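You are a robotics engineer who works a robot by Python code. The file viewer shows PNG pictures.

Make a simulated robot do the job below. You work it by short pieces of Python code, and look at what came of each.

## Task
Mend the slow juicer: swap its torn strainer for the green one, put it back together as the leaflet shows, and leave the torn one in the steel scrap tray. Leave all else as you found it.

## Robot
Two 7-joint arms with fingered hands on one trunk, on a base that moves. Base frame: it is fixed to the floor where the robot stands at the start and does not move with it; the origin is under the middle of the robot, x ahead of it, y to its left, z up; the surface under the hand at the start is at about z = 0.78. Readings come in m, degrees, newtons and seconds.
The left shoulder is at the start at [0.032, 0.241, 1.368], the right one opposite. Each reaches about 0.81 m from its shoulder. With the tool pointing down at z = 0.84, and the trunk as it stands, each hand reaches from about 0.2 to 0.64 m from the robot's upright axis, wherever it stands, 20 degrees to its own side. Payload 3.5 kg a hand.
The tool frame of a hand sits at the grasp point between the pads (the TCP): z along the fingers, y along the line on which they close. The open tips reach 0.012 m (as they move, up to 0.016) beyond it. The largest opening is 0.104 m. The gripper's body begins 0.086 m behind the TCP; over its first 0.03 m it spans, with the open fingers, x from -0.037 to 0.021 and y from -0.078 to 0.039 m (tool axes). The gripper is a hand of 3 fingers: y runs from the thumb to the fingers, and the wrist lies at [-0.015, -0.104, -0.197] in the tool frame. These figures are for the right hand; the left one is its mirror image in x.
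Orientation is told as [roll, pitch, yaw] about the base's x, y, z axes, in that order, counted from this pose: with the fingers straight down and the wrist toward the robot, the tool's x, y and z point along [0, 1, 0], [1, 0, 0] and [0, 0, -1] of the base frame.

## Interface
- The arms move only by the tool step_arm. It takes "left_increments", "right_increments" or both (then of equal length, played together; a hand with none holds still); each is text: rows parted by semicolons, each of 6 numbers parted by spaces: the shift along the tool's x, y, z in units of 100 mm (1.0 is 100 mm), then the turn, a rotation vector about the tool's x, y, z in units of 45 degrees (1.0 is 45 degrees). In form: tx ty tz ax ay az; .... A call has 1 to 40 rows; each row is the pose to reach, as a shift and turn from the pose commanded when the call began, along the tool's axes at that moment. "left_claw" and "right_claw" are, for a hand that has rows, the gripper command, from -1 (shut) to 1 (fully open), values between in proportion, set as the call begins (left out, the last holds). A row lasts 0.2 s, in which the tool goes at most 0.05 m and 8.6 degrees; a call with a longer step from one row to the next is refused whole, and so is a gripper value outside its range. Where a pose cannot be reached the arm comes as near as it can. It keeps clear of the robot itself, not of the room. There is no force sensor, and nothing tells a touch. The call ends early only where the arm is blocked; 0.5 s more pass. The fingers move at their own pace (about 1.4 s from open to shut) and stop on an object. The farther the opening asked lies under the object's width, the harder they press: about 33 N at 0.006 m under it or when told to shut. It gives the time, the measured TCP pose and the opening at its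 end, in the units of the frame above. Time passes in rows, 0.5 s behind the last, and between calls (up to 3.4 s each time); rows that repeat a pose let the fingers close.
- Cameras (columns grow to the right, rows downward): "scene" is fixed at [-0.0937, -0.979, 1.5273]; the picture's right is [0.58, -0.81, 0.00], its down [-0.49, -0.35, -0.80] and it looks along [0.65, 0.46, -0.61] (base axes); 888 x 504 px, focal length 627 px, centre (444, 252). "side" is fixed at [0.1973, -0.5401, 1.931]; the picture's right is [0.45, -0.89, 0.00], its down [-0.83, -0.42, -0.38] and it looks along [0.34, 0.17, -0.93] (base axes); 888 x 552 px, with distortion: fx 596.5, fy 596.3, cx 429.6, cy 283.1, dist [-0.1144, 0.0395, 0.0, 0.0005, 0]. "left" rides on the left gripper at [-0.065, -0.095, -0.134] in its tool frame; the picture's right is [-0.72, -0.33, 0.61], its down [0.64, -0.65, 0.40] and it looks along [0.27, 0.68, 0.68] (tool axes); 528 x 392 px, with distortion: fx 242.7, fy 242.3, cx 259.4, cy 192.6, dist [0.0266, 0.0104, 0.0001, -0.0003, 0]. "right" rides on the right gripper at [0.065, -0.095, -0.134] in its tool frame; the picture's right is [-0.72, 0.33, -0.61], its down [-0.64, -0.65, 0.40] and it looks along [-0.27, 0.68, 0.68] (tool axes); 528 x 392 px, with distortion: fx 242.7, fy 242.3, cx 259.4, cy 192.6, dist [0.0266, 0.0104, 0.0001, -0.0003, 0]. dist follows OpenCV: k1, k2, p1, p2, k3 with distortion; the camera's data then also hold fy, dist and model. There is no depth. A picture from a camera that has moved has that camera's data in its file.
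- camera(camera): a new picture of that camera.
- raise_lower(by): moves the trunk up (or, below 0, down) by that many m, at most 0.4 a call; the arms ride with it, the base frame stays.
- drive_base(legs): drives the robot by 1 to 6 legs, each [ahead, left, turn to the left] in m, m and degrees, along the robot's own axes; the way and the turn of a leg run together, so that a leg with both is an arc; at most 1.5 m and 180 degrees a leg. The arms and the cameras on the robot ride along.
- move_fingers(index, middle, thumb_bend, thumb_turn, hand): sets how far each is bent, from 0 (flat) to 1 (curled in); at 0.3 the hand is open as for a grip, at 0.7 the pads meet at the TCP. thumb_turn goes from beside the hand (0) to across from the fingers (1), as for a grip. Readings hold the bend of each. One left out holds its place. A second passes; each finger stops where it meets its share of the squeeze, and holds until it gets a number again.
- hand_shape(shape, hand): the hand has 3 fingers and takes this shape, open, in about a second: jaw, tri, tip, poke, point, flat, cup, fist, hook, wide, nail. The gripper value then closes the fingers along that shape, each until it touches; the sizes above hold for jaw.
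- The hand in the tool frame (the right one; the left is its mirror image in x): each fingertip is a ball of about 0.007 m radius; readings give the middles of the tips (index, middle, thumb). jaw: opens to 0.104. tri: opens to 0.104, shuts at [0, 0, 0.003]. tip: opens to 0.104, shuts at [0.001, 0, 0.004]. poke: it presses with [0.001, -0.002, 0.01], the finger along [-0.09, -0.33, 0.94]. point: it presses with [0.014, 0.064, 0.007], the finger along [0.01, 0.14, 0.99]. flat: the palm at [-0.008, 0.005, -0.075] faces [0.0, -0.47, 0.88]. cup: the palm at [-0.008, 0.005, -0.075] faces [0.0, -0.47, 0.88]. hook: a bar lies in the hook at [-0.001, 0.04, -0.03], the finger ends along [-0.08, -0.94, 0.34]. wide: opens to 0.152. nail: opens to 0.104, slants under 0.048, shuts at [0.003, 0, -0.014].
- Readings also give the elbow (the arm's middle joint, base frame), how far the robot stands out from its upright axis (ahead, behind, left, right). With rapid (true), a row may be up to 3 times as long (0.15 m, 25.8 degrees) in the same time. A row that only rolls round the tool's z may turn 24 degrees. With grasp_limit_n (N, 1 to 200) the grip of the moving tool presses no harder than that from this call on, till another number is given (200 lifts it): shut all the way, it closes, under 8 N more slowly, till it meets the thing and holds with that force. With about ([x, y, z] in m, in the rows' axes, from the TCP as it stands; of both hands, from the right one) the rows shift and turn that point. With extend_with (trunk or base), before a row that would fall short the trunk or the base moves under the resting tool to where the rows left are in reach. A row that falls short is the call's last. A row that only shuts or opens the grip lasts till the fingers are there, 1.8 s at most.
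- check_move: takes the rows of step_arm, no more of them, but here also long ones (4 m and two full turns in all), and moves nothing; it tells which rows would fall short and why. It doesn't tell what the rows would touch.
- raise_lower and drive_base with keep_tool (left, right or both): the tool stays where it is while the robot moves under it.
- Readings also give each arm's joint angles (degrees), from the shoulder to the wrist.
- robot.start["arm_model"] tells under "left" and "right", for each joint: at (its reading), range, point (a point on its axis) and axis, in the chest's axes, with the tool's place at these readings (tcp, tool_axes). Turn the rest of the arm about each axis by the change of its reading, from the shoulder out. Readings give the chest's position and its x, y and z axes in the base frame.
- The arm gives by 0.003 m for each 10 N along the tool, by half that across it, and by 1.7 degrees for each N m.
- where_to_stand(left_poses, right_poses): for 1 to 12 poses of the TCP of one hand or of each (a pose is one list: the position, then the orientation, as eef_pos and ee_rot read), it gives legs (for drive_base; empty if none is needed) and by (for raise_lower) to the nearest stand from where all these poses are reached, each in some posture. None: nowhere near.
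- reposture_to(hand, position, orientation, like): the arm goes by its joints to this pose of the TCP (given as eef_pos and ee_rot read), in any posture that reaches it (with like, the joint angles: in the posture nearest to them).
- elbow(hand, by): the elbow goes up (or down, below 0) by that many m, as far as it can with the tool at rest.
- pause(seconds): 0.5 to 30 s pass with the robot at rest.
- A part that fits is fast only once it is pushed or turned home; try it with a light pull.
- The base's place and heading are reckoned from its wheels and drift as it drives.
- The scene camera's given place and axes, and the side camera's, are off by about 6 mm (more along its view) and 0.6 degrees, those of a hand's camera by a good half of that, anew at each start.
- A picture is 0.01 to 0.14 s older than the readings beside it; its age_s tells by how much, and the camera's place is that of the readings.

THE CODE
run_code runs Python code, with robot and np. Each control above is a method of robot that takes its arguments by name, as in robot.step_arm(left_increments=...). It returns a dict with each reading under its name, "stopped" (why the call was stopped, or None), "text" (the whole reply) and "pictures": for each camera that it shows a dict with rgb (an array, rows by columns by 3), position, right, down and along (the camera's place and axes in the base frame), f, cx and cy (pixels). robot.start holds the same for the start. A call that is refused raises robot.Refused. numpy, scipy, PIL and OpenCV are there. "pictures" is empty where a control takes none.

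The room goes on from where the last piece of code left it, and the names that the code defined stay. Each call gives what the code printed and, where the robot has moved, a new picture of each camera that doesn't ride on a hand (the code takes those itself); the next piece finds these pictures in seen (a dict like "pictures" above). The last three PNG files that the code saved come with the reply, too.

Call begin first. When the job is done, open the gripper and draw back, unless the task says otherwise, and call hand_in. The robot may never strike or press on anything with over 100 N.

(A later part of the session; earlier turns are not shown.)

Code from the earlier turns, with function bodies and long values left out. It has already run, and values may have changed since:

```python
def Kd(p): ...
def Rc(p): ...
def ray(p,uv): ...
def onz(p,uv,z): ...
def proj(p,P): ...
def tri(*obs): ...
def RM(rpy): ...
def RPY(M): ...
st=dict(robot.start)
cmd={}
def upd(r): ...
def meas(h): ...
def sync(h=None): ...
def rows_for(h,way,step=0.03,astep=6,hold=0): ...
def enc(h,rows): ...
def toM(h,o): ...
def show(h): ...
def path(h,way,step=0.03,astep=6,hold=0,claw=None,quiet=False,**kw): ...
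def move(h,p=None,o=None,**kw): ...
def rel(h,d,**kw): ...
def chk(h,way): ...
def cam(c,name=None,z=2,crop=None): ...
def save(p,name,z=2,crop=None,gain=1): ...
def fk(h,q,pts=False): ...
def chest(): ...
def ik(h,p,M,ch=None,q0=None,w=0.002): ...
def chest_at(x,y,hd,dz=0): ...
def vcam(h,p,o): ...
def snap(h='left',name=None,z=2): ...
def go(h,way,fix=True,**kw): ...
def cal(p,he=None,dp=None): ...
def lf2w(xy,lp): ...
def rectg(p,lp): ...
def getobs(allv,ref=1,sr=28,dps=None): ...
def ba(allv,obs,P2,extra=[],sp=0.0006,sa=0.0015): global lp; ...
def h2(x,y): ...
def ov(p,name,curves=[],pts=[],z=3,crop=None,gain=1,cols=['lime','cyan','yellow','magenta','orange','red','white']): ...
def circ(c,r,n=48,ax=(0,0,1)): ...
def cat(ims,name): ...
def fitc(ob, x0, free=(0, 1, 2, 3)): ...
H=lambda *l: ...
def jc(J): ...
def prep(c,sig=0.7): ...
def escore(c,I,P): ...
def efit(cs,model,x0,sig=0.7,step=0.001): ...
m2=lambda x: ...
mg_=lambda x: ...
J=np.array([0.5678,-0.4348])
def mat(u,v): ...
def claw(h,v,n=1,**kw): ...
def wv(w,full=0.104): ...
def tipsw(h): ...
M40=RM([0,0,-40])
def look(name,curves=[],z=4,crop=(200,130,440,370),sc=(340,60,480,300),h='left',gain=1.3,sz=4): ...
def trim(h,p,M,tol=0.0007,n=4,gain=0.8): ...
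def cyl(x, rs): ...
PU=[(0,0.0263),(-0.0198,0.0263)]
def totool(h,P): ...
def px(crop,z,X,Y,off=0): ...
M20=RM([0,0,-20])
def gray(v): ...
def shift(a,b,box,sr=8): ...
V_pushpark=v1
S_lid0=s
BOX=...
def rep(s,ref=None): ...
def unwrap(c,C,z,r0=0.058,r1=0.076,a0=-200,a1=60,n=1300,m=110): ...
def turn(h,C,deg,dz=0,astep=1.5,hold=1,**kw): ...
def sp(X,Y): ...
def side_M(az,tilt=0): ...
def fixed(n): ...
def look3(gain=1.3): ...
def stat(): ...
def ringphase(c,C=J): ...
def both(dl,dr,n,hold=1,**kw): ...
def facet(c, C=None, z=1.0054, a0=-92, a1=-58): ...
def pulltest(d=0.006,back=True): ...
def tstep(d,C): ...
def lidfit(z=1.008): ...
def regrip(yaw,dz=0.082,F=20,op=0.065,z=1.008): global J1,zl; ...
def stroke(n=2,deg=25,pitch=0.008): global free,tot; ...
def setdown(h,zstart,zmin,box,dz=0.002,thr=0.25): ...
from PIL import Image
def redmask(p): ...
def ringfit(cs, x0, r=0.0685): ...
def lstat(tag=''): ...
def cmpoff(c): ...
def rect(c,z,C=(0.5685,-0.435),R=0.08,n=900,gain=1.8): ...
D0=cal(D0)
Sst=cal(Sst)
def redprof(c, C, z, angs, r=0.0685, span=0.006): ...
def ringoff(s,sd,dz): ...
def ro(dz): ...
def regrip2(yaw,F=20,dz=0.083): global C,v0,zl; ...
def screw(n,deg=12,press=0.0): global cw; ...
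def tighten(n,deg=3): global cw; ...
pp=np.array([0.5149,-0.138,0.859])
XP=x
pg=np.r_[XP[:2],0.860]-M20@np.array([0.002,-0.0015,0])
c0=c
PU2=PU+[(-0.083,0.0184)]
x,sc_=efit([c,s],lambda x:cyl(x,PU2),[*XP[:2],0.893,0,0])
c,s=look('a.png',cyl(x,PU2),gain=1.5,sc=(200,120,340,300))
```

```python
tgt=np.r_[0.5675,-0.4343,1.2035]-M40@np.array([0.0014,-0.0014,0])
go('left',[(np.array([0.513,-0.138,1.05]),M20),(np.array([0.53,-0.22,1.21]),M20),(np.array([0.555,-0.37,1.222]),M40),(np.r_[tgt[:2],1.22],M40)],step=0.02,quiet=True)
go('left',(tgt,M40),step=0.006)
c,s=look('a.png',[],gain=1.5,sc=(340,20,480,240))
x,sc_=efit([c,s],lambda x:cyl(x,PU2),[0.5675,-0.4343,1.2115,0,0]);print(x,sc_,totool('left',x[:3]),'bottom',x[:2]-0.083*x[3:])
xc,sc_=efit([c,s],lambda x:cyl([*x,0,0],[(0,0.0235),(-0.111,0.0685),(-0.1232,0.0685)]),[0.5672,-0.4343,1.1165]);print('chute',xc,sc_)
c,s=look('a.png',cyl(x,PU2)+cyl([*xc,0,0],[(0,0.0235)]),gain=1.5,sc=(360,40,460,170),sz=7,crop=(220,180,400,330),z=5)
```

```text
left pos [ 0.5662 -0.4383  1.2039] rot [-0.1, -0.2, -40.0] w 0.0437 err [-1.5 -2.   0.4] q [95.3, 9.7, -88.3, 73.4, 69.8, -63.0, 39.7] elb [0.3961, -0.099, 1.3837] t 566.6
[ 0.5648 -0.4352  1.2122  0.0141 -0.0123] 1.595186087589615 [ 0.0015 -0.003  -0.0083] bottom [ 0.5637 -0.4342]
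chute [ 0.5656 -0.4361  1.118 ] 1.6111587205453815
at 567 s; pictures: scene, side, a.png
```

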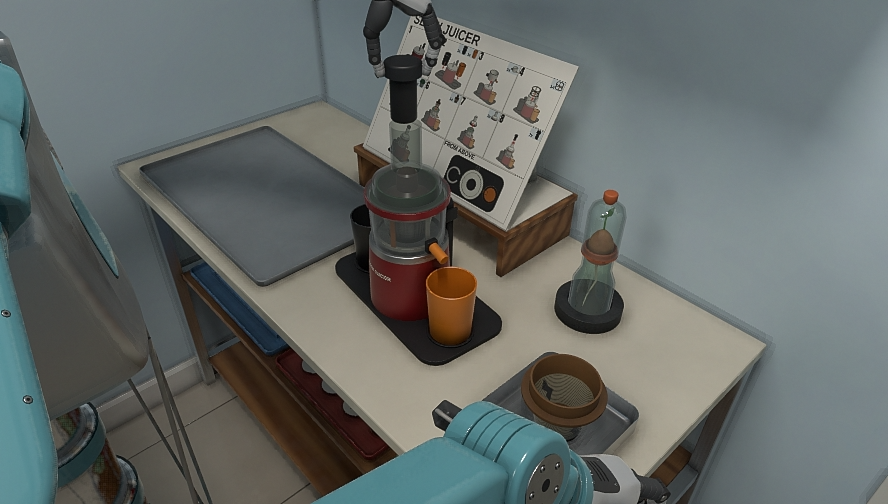

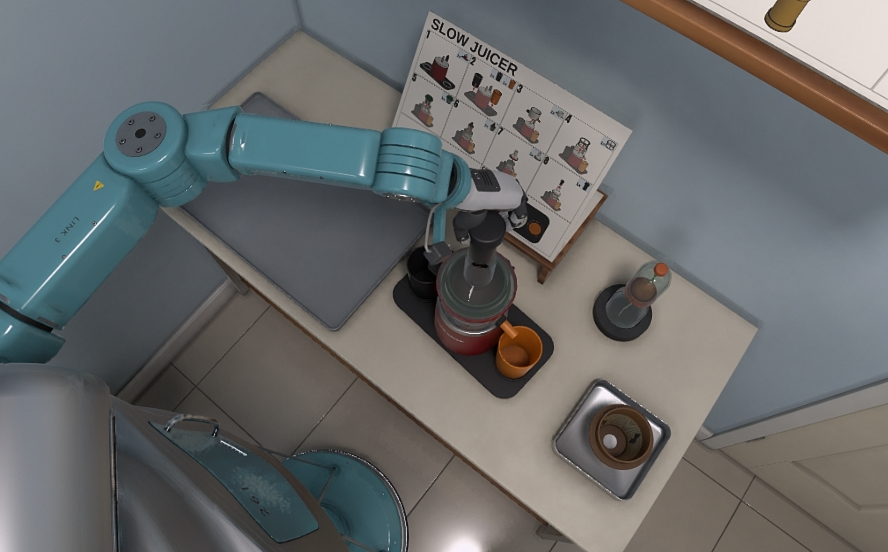

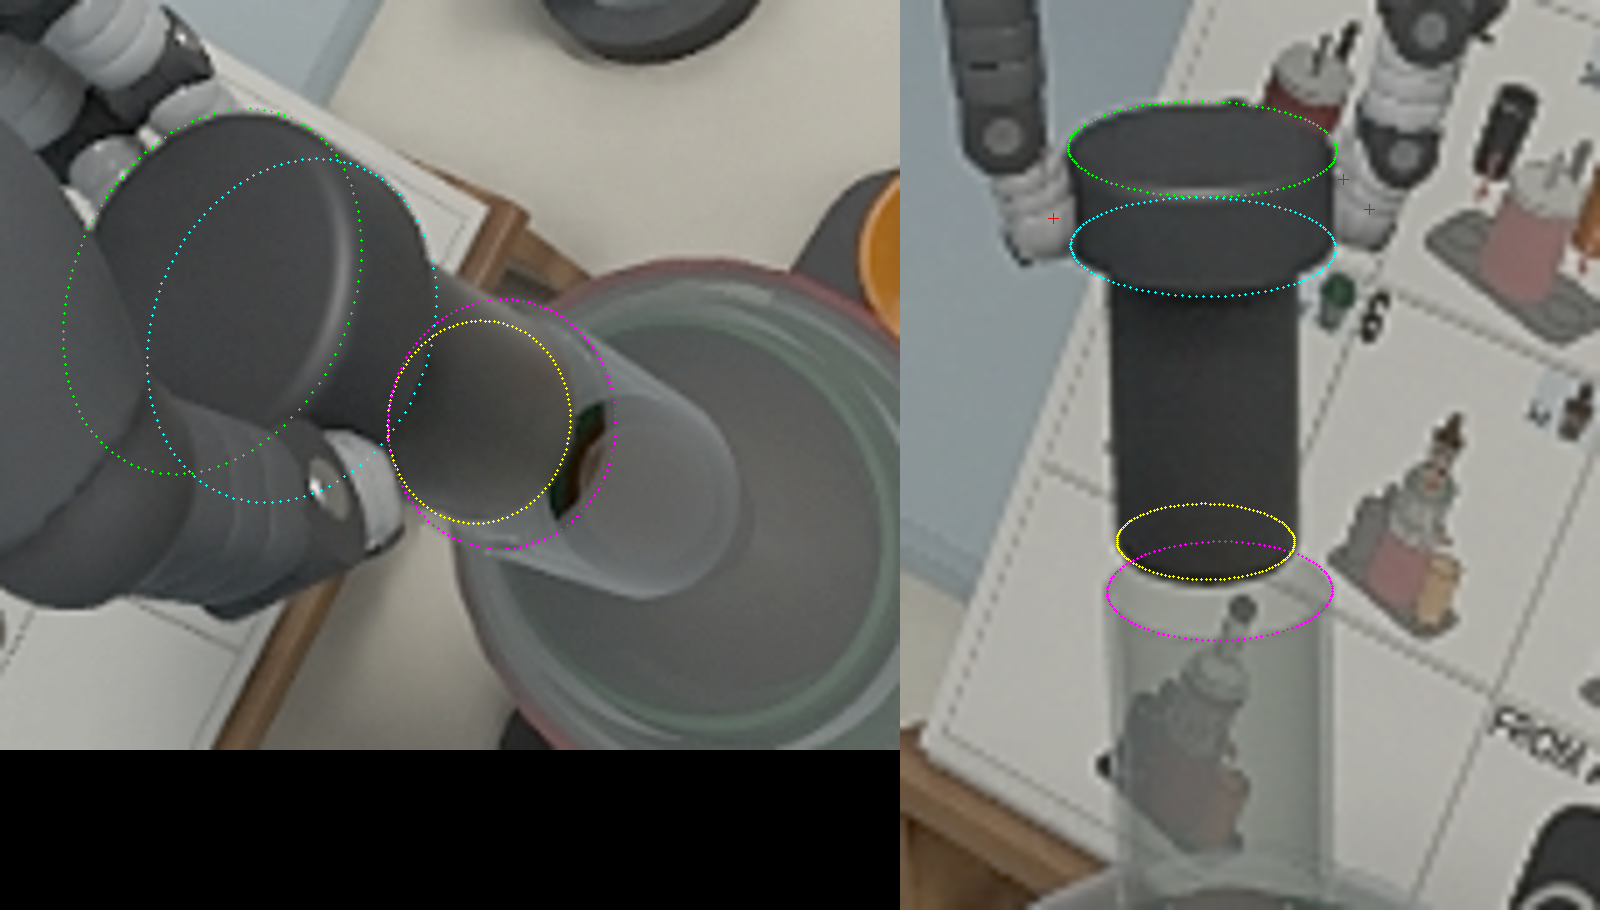

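```python
sync('left');rel('left',[0.0016,-0.0016,-0.006],step=0.003,hold=2)
c,s=look('a.png',[],gain=1.5,sc=(340,20,480,240))
x,sc_=efit([c,s],lambda x:cyl(x,PU2),[0.5665,-0.4365,1.206,0,0]);print(x,sc_,totool('left',x[:3]),'bottom',x[:2]-0.083*x[3:])
xc,sc_=efit([c,s],lambda x:cyl([*x,0,0],[(0,0.0235),(-0.111,0.0685),(-0.1232,0.0685)]),[0.5662,-0.4353,1.1175]);print('chute',xc,sc_)
c,s=look('a.png',[],gain=1.7,sc=(370,70,440,160),sz=10,crop=(270,210,380,310),z=9)
```

```text
left pos [ 0.569  -0.4385  1.1975] rot [-0.1, -0.3, -40.0] w 0.0439 err [ 1.2  1.4 -0.4] q [94.6, 9.4, -88.6, 72.9, 69.2, -62.4, 39.7] elb [0.393, -0.0998, 1.3782] t 567.7
[ 0.5682 -0.4365  1.2046  0.0219 -0.0214] 1.551416651721921 [ 0.001  -0.0019 -0.0071] bottom [ 0.5664 -0.4348]
chute [ 0.5665 -0.4347  1.1172] 1.603672278719061
at 568 s; pictures: scene, side, a.png
```

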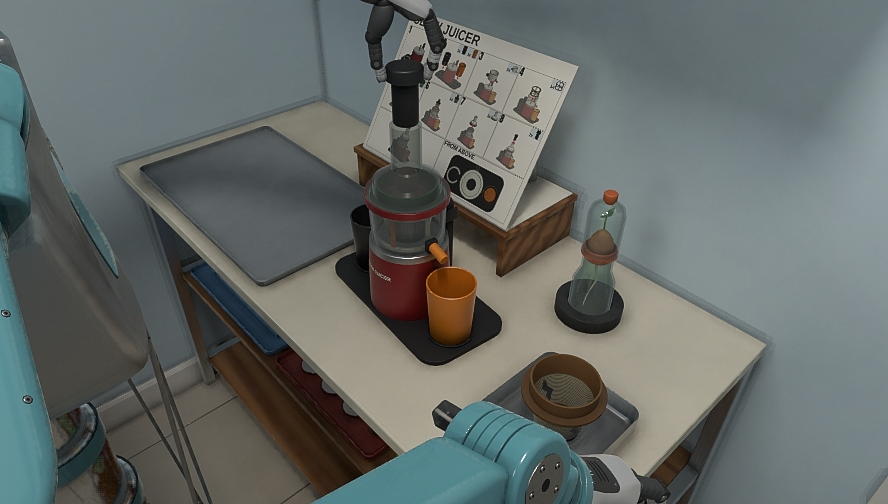

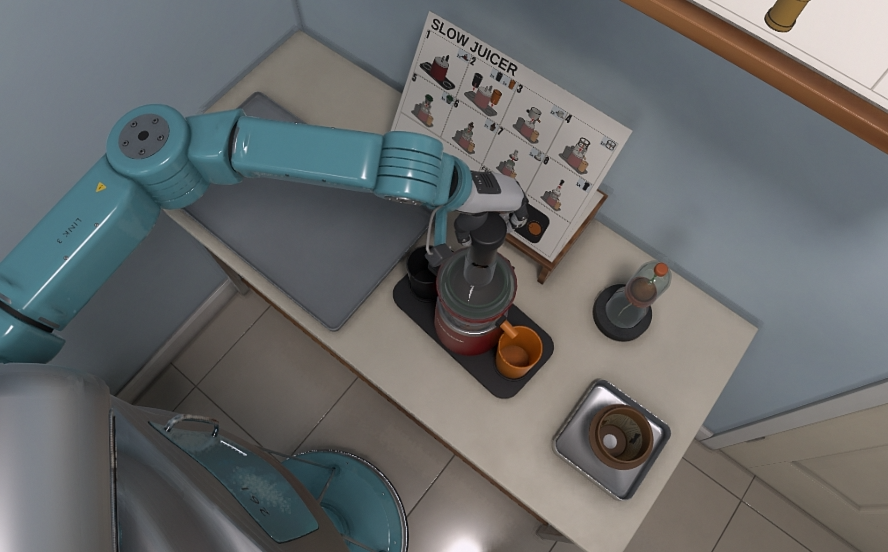

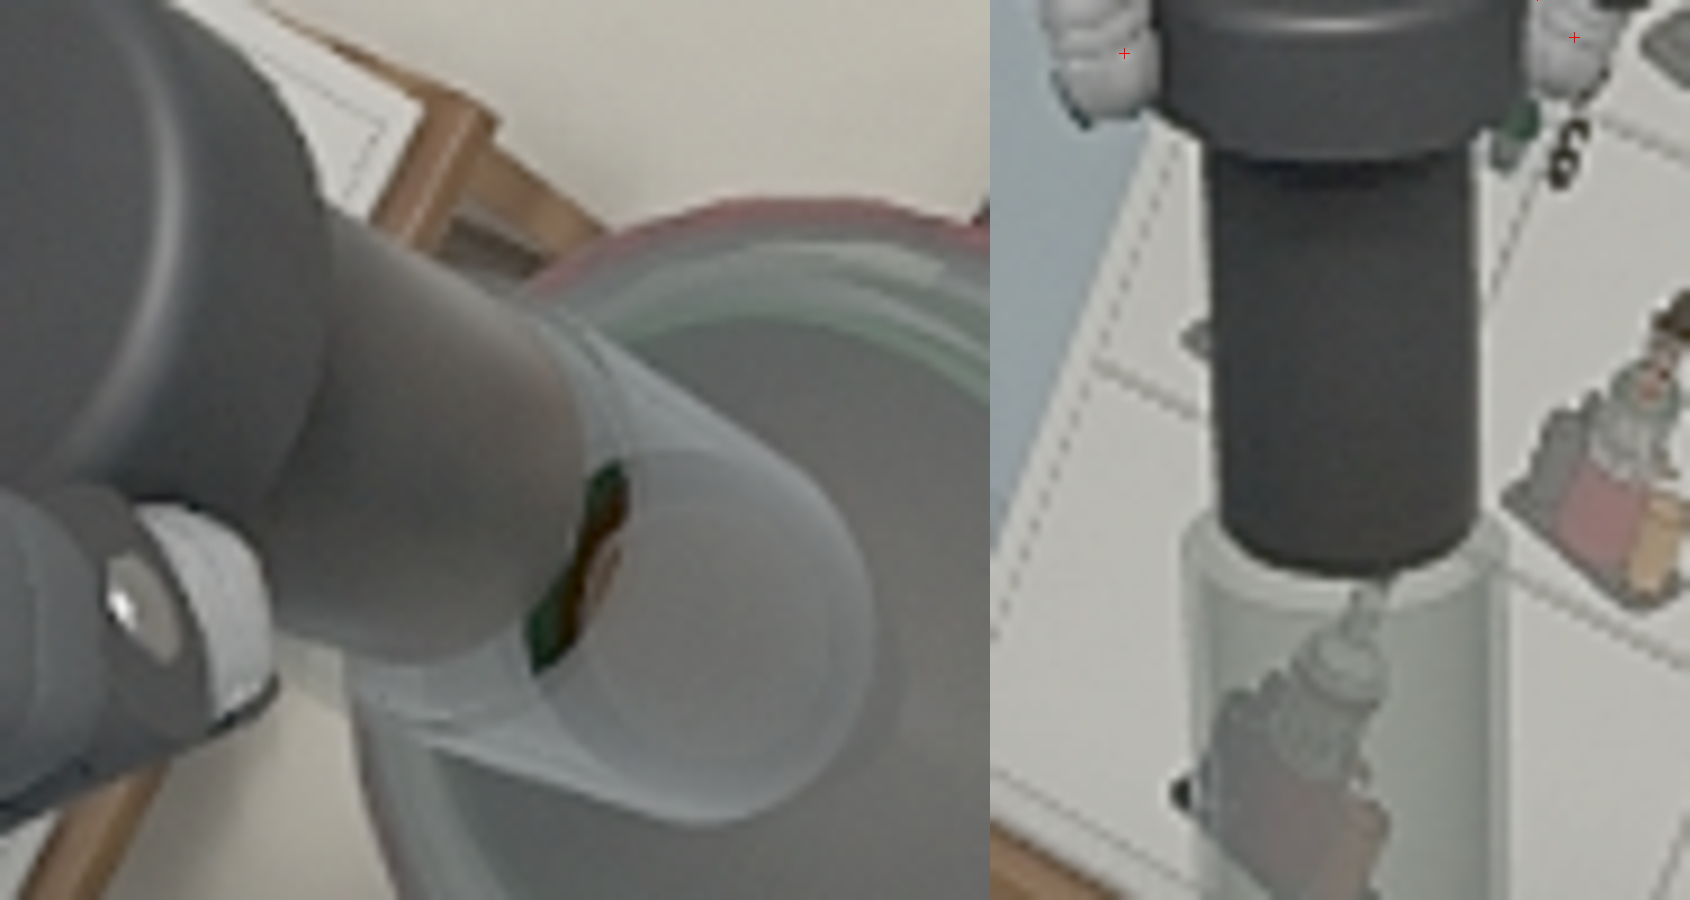

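```python
rel('left',[-0.0003,0.0005,0],quiet=True,hold=1)
v0=snap('left');pb=(262,205,300,250)
for z in [1.194,1.191,1.188,1.184,1.178,1.168,1.155,1.142,1.134,1.130,1.128,1.1265,1.125]:
    rel('left',[0,0,z-cmd['left'][0][2]],step=0.005,quiet=True,hold=1);v=snap('left');d=shift(v0,v,pb);s=fixed('scene')
    print(round(cmd['left'][0][2],4),st['left_eef_pos'],st['left_ee_rot'],st['left_width'],d,'ring',shift(S_lid0,s,BOX['ringL'])[:2],('cap',shift(Sst,s,(394,107,416,130))) if z<1.135 else '')
    if np.hypot(d[0],d[1])>0.8: print('touch');break
c,s=look('a.png',[],gain=1.7,sc=(360,60,460,230),sz=5,crop=(220,180,420,360),z=4)
```

```text
1.194 [0.5684, -0.4378, 1.1933] [-0.1, -0.3, -40.0] 0.0439 [ 0.03 -0.05  1.  ] ring [-0.51 -0.02] 
1.191 [0.5692, -0.439, 1.1911] [-0.1, -0.3, -40.0] 0.0439 [ 0.04 -0.06  1.  ] ring [-0.52  0.01] 
1.188 [0.5682, -0.4383, 1.1889] [-0.1, -0.2, -40.0] 0.0439 [0.59 0.22 1.  ] ring [-0.53  0.  ] 
1.184 [0.5675, -0.4392, 1.1849] [-0.1, -0.2, -40.0] 0.0439 [0.85 0.11 1.  ] ring [-0.49  0.12] 
touch
at 571 s; pictures: scene, side, a.png
```

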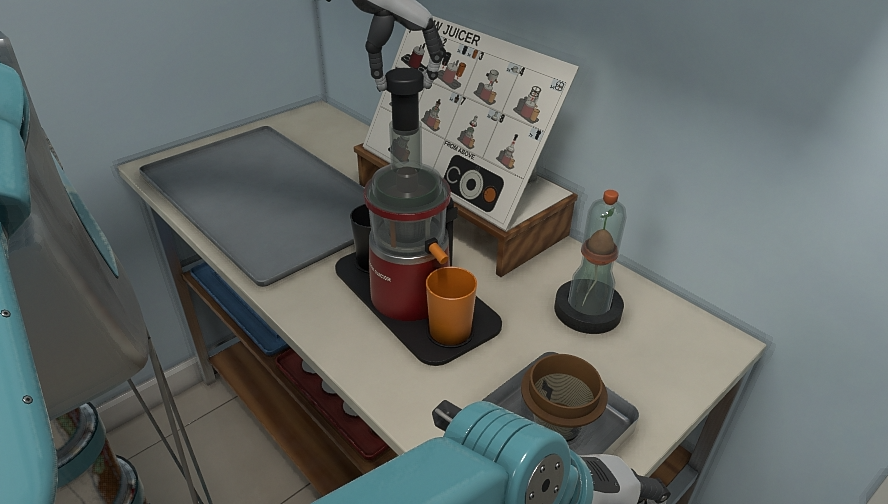

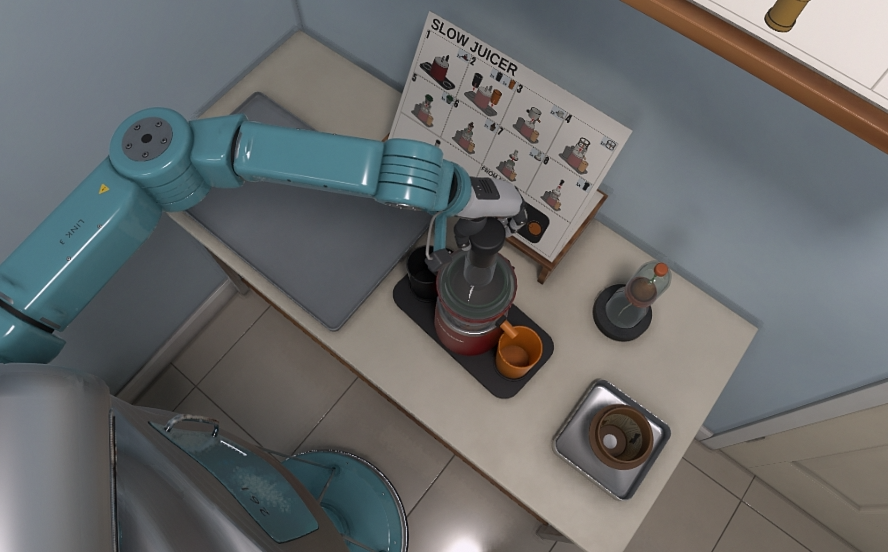

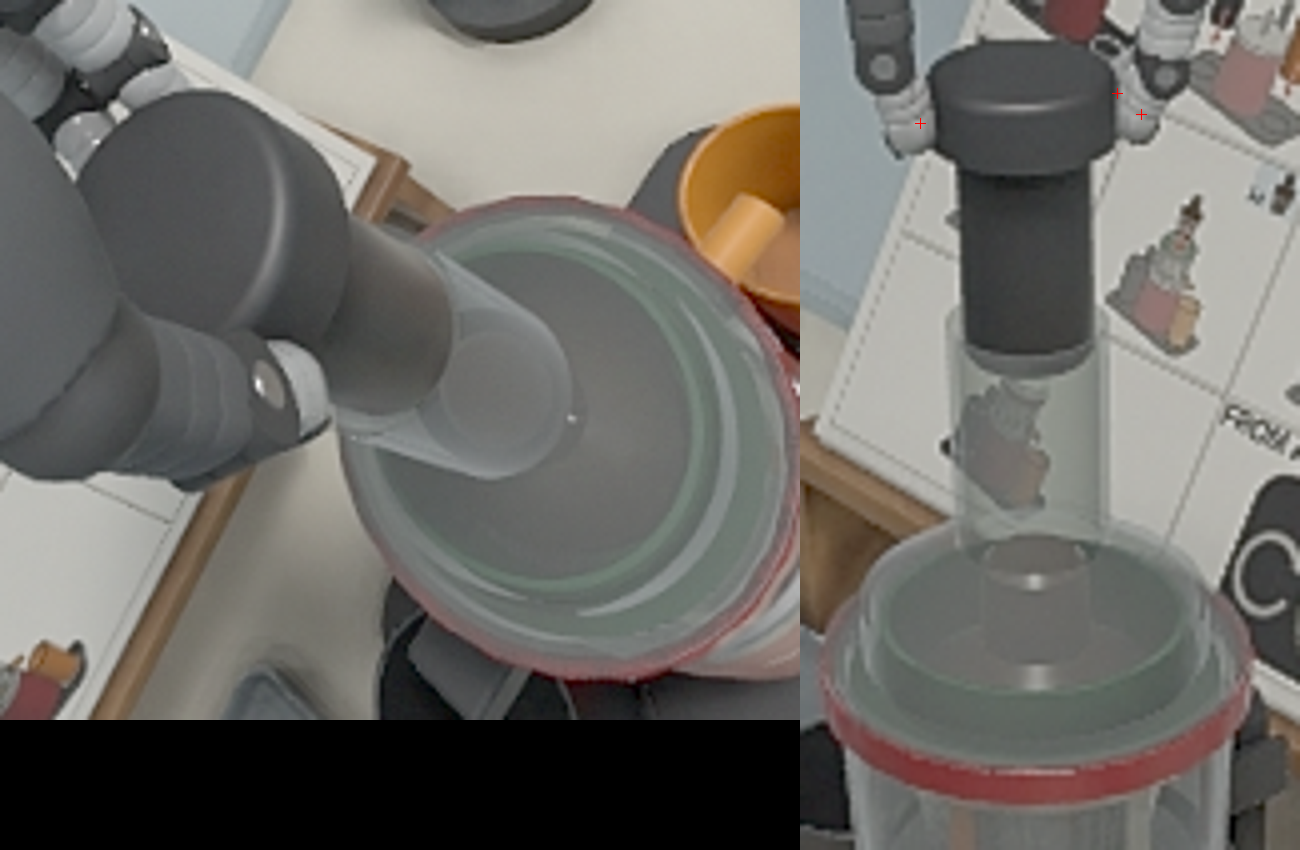

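```python
pb=(272,220,298,255);print(shift(v0,snap('left'),pb))
rel('left',[-0.0004,0.0005,0],quiet=True,hold=1)
for z in [1.178,1.168,1.155,1.142,1.134,1.130,1.128,1.1265,1.125]:
    rel('left',[0,0,z-cmd['left'][0][2]],step=0.005,quiet=True,hold=1);v=snap('left');d=shift(v0,v,pb);s=fixed('scene')
    print(round(cmd['left'][0][2],4),st['left_eef_pos'],st['left_ee_rot'],st['left_width'],d,'ring',shift(S_lid0,s,BOX['ringL'])[:2],('cap',shift(Sst,s,(394,107,416,130))) if z<1.135 else '')
    if np.hypot(d[0],d[1])>0.9: print('touch');break
    if z<1.135 and shift(Sst,s,(394,107,416,130))[1]>-0.15: print('down');break
c,s=look('a.png',[],gain=1.7,sc=(360,60,460,230),sz=5,crop=(220,180,420,360),z=4)
```

```text
[ 0.9  -0.48  1.  ]
1.178 [0.5691, -0.438, 1.1795] [-0.1, -0.3, -40.0] 0.0439 [ 0.73 -0.29  0.99] ring [-0.48  0.11] 
1.168 [0.5678, -0.4381, 1.1686] [-0.1, -0.2, -40.0] 0.0439 [ 0.7  -0.34  0.99] ring [-0.45  0.1 ] 
1.155 [0.5698, -0.439, 1.1556] [-0.1, -0.3, -40.0] 0.0432 [ 0.7  -0.29  0.99] ring [-0.45  0.09] 
1.142 [0.5682, -0.4386, 1.1425] [-0.1, -0.2, -40.0] 0.0434 [0.93 0.15 1.  ] ring [-0.4   0.09] 
touch
at 575 s; pictures: scene, side, a.png
```

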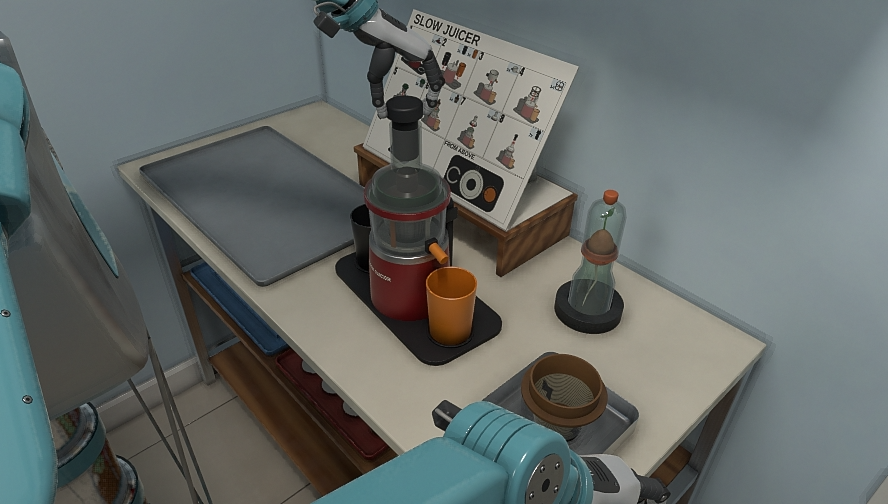

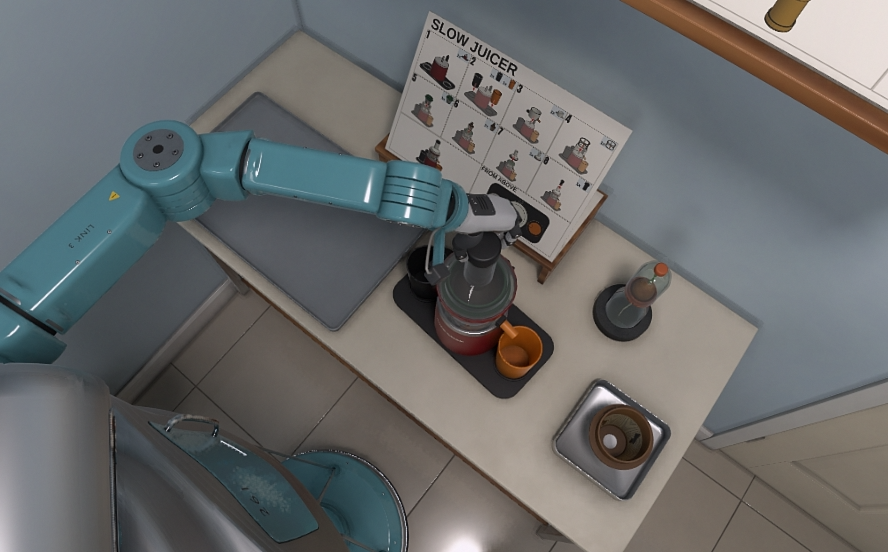

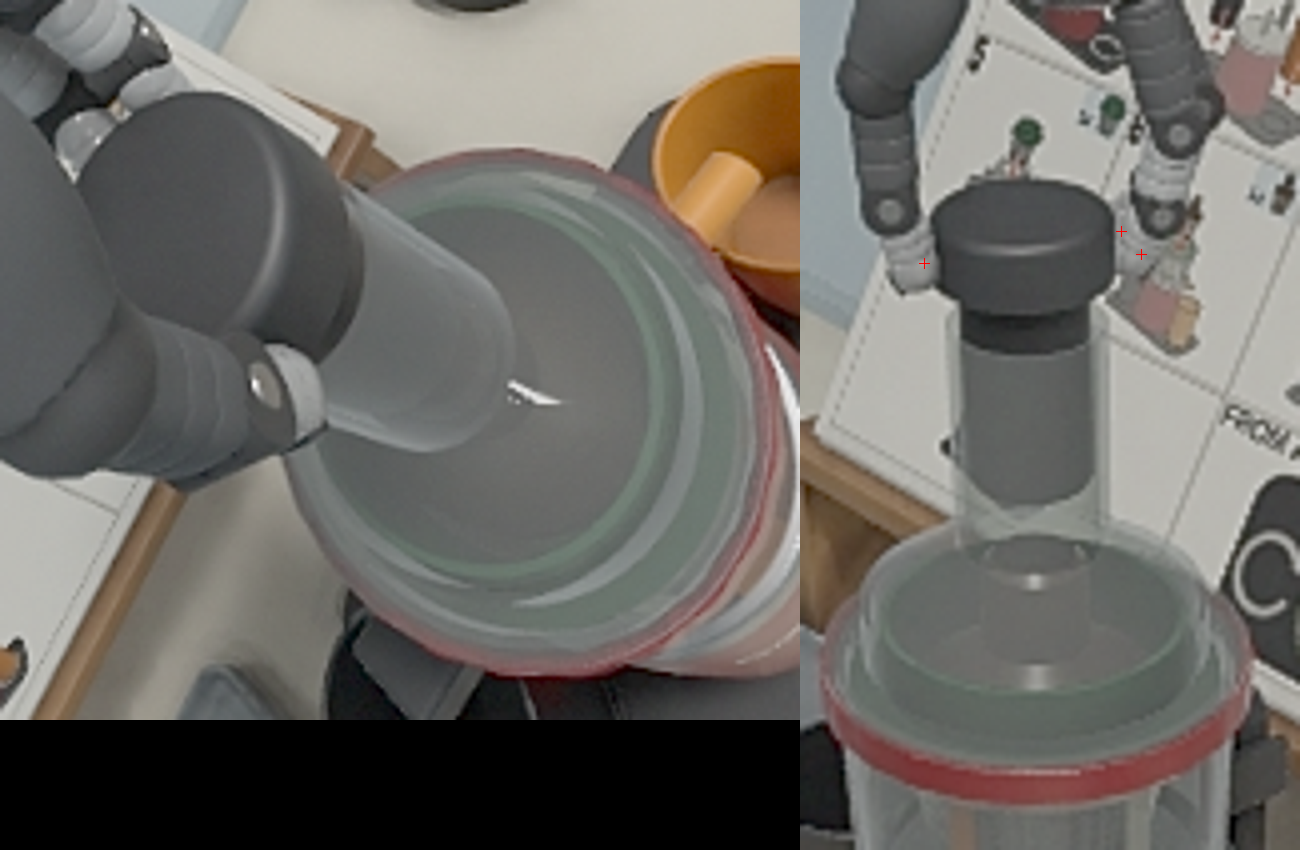

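```python
v0=snap('left')
for z in [1.136,1.132,1.129,1.127,1.1255,1.124]:
    rel('left',[0,0,z-cmd['left'][0][2]],step=0.005,quiet=True,hold=1);v=snap('left');d=shift(v0,v,pb);s=fixed('scene');cp=shift(Sst,s,(396,107,414,130))
    print(round(cmd['left'][0][2],4),st['left_eef_pos'],st['left_ee_rot'],st['left_width'],d,'ring',shift(S_lid0,s,BOX['ringL'])[:2],'cap',cp)
    if np.hypot(d[0],d[1])>1.2: print('touch');break
    if cp[1]>-0.1 and cp[2]>0.8: print('down');break
claw('left',wv(0.074),5)
s=fixed('scene');print('released cap',shift(Sst,s,(396,107,414,130)))
sync('left');rel('left',[0,0,0.06],step=0.01)
c,s=look('a.png',[],gain=1.7,sc=(360,60,460,230),sz=5,crop=(220,180,420,360),z=4)
print('cap',shift(Sst,s,(390,104,421,132)),'ring',ro(0.0));rep(s)
```

```text
1.136 [0.5691, -0.4378, 1.1372] [-0.1, -0.3, -40.0] 0.0434 [ 0.01 -0.03  1.  ] ring [-0.42  0.06] cap [ 0.17 -5.63  0.94]
1.132 [0.5672, -0.4389, 1.1334] [-0.1, -0.2, -40.0] 0.0434 [-0.01 -0.03  1.  ] ring [-0.41  0.09] cap [-1.09 -2.3   0.95]
1.129 [0.5686, -0.4394, 1.1297] [-0.1, -0.2, -40.0] 0.0434 [0.01 0.01 1.  ] ring [-0.4   0.08] cap [-0.3  -0.96  0.98]
1.127 [0.5687, -0.4386, 1.1288] [-0.1, -0.3, -40.0] 0.0434 [0.2  0.15 0.99] ring [-0.4  0.1] cap [-0.04  0.31  0.95]
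down
left w 0.076 bend [0.42, 0.42, 0.4, 0.99] tips [[-0.0055, 0.0446, 0.0034], [0.0113, 0.0441, 0.0034], [0.0004, -0.0449, 0.0024]] pos [0.5691, -0.4383, 1.1269] [-0.1, -0.3, -40.0] None
released cap [-0.28  0.18  0.97]
left pos [ 0.5692 -0.4384  1.1885] rot [-0.1, -0.3, -40.0] w 0.076 err [ 0.1 -0.1  1.6] q [93.7, 9.7, -88.5, 73.3, 68.2, -62.0, 40.0] elb [0.3963, -0.0979, 1.3749] t 581.1
cap [-0.43  0.08  0.99] ring [-1.12 -0.14  0.15]
{'ringL': (-0.52, -0.04, 0.94), 'ringR': (-0.23, 0.08, 0.98), 'ringF': (0.15, 0.08, 0.96), 'spout': (-0.29, 0.18, 0.99), 'fork': (-0.03, -0.06, 1.0), 'body': (-0.05, -0.01, 1.0), 'wiper': (-0.13, 0.22, 0.97)}
at 581 s; pictures: scene, side, a.png
```

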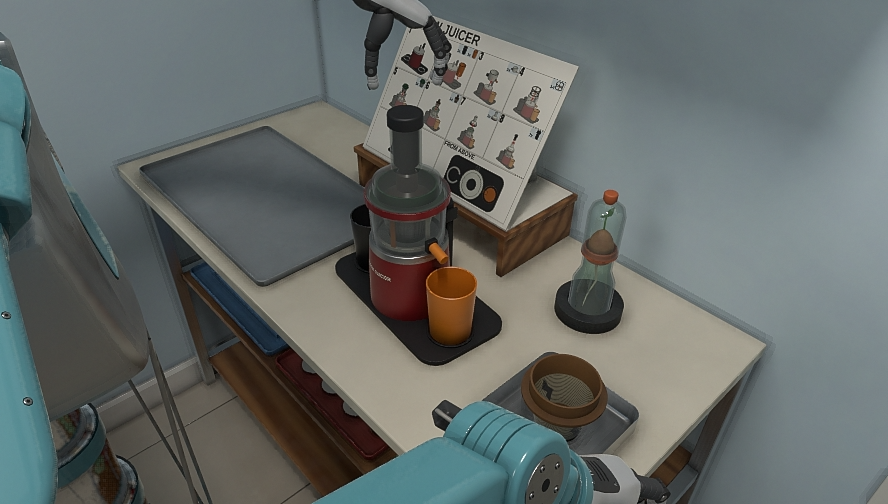

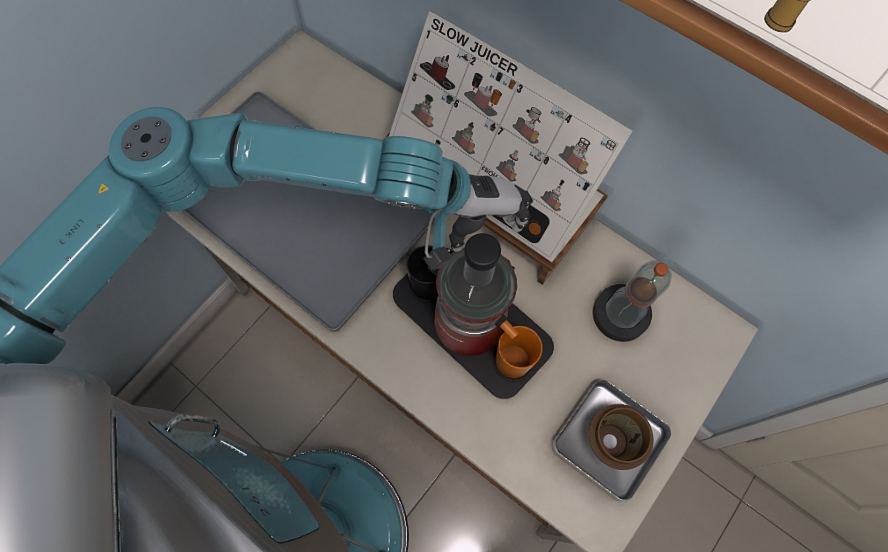

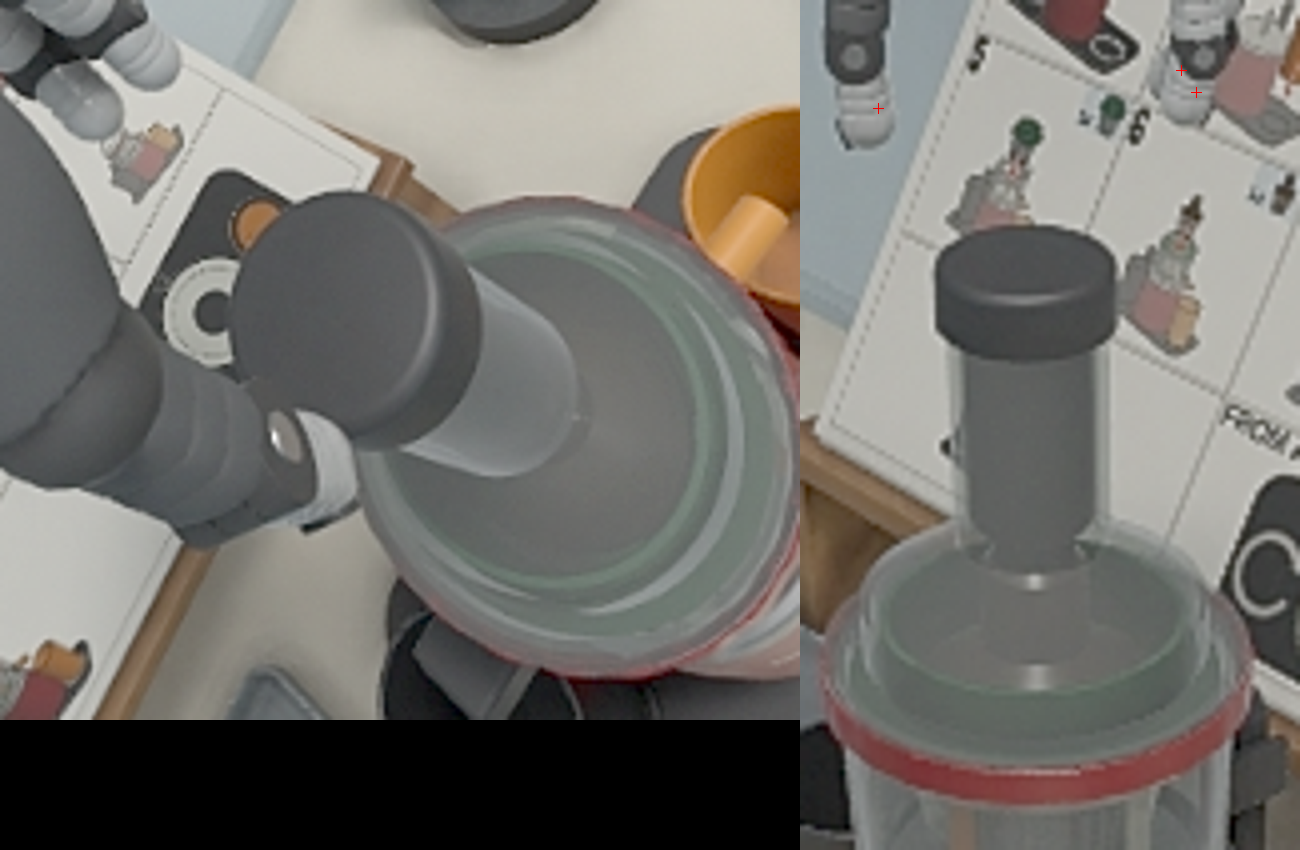

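```python
go('left',[(np.array([0.54,-0.36,1.20]),M40),(np.array([0.46,-0.12,1.15]),M20),(np.array([0.40,0.08,1.10]),RM([0,0,0]))],step=0.03)
claw('left',1,3,grasp_limit_n=200)
upd(robot.pause(seconds=3))
print('right',st['right_eef_pos'],st['right_width'])
s=fixed('scene');sd=fixed('side')
print({k:tuple(shift(Sst,s,b)) for k,b in dict(cap=(390,104,421,132),ring=(378,206,425,218),orangecup=(425,265,478,345),blackcup=(350,203,368,262),plant=(580,190,630,320),leaflet=(470,60,560,160),tray=(600,400,640,440),mat=(240,255,300,287),plate=(470,300,503,350)).items()})
Image.fromarray(np.vstack([np.hstack([Sst['rgb'],s['rgb']]),np.hstack([D0['rgb'],sd['rgb']])])).save('a.png')
cat([ov(Sst,None,[],z=5,crop=(330,95,510,370),gain=1.4),ov(s,None,[],z=5,crop=(330,95,510,370),gain=1.4)],'b.png')
cat([ov(sd,None,[],z=6,crop=(540,370,685,505),gain=1.3),ov(s,None,[],z=5,crop=(470,335,650,470),gain=1.3)],'c.png')
```

```text
left pos [0.3988 0.0794 1.0997] rot [0.1, 0.1, -0.4] w 0.076 err [-1.2 -0.6 -0.3] q [84.3, 111.0, -102.4, 137.1, 47.4, -48.4, 52.9] elb [0.07, 0.2381, 1.3743] t 586.8
left w 0.0978 bend [0.3, 0.3, 0.34, 0.98] tips [[-0.0057, 0.0584, 0.0034], [0.0113, 0.0596, 0.003], [0.0004, -0.0598, 0.0008]] pos [0.3989, 0.0795, 1.0998] [0.1, 0.0, -0.4] None
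right [0.2401, -0.9004, 0.9616] 0.1257
{'cap': (np.float64(-0.42), np.float64(0.08), np.float64(0.99)), 'ring': (np.float64(-0.77), np.float64(0.01), np.float64(0.93)), 'orangecup': (np.float64(0.03), np.float64(-0.12), np.float64(0.99)), 'blackcup': (np.float64(-0.1), np.float64(-0.05), np.float64(1.0)), 'plant': (np.float64(-0.01), np.float64(0.0), np.float64(1.0)), 'leaflet': (np.float64(0.02), np.float64(0.01), np.float64(0.99)), 'tray': (np.float64(0.0), np.float64(0.16), np.float64(0.94)), 'mat': (np.float64(0.05), np.float64(-0.01), np.float64(0.99)), 'plate': (np.float64(-0.05), np.float64(0.01), np.float64(1.0))}
at 597 s; pictures: scene, side, a.png, b.png, c.png
```

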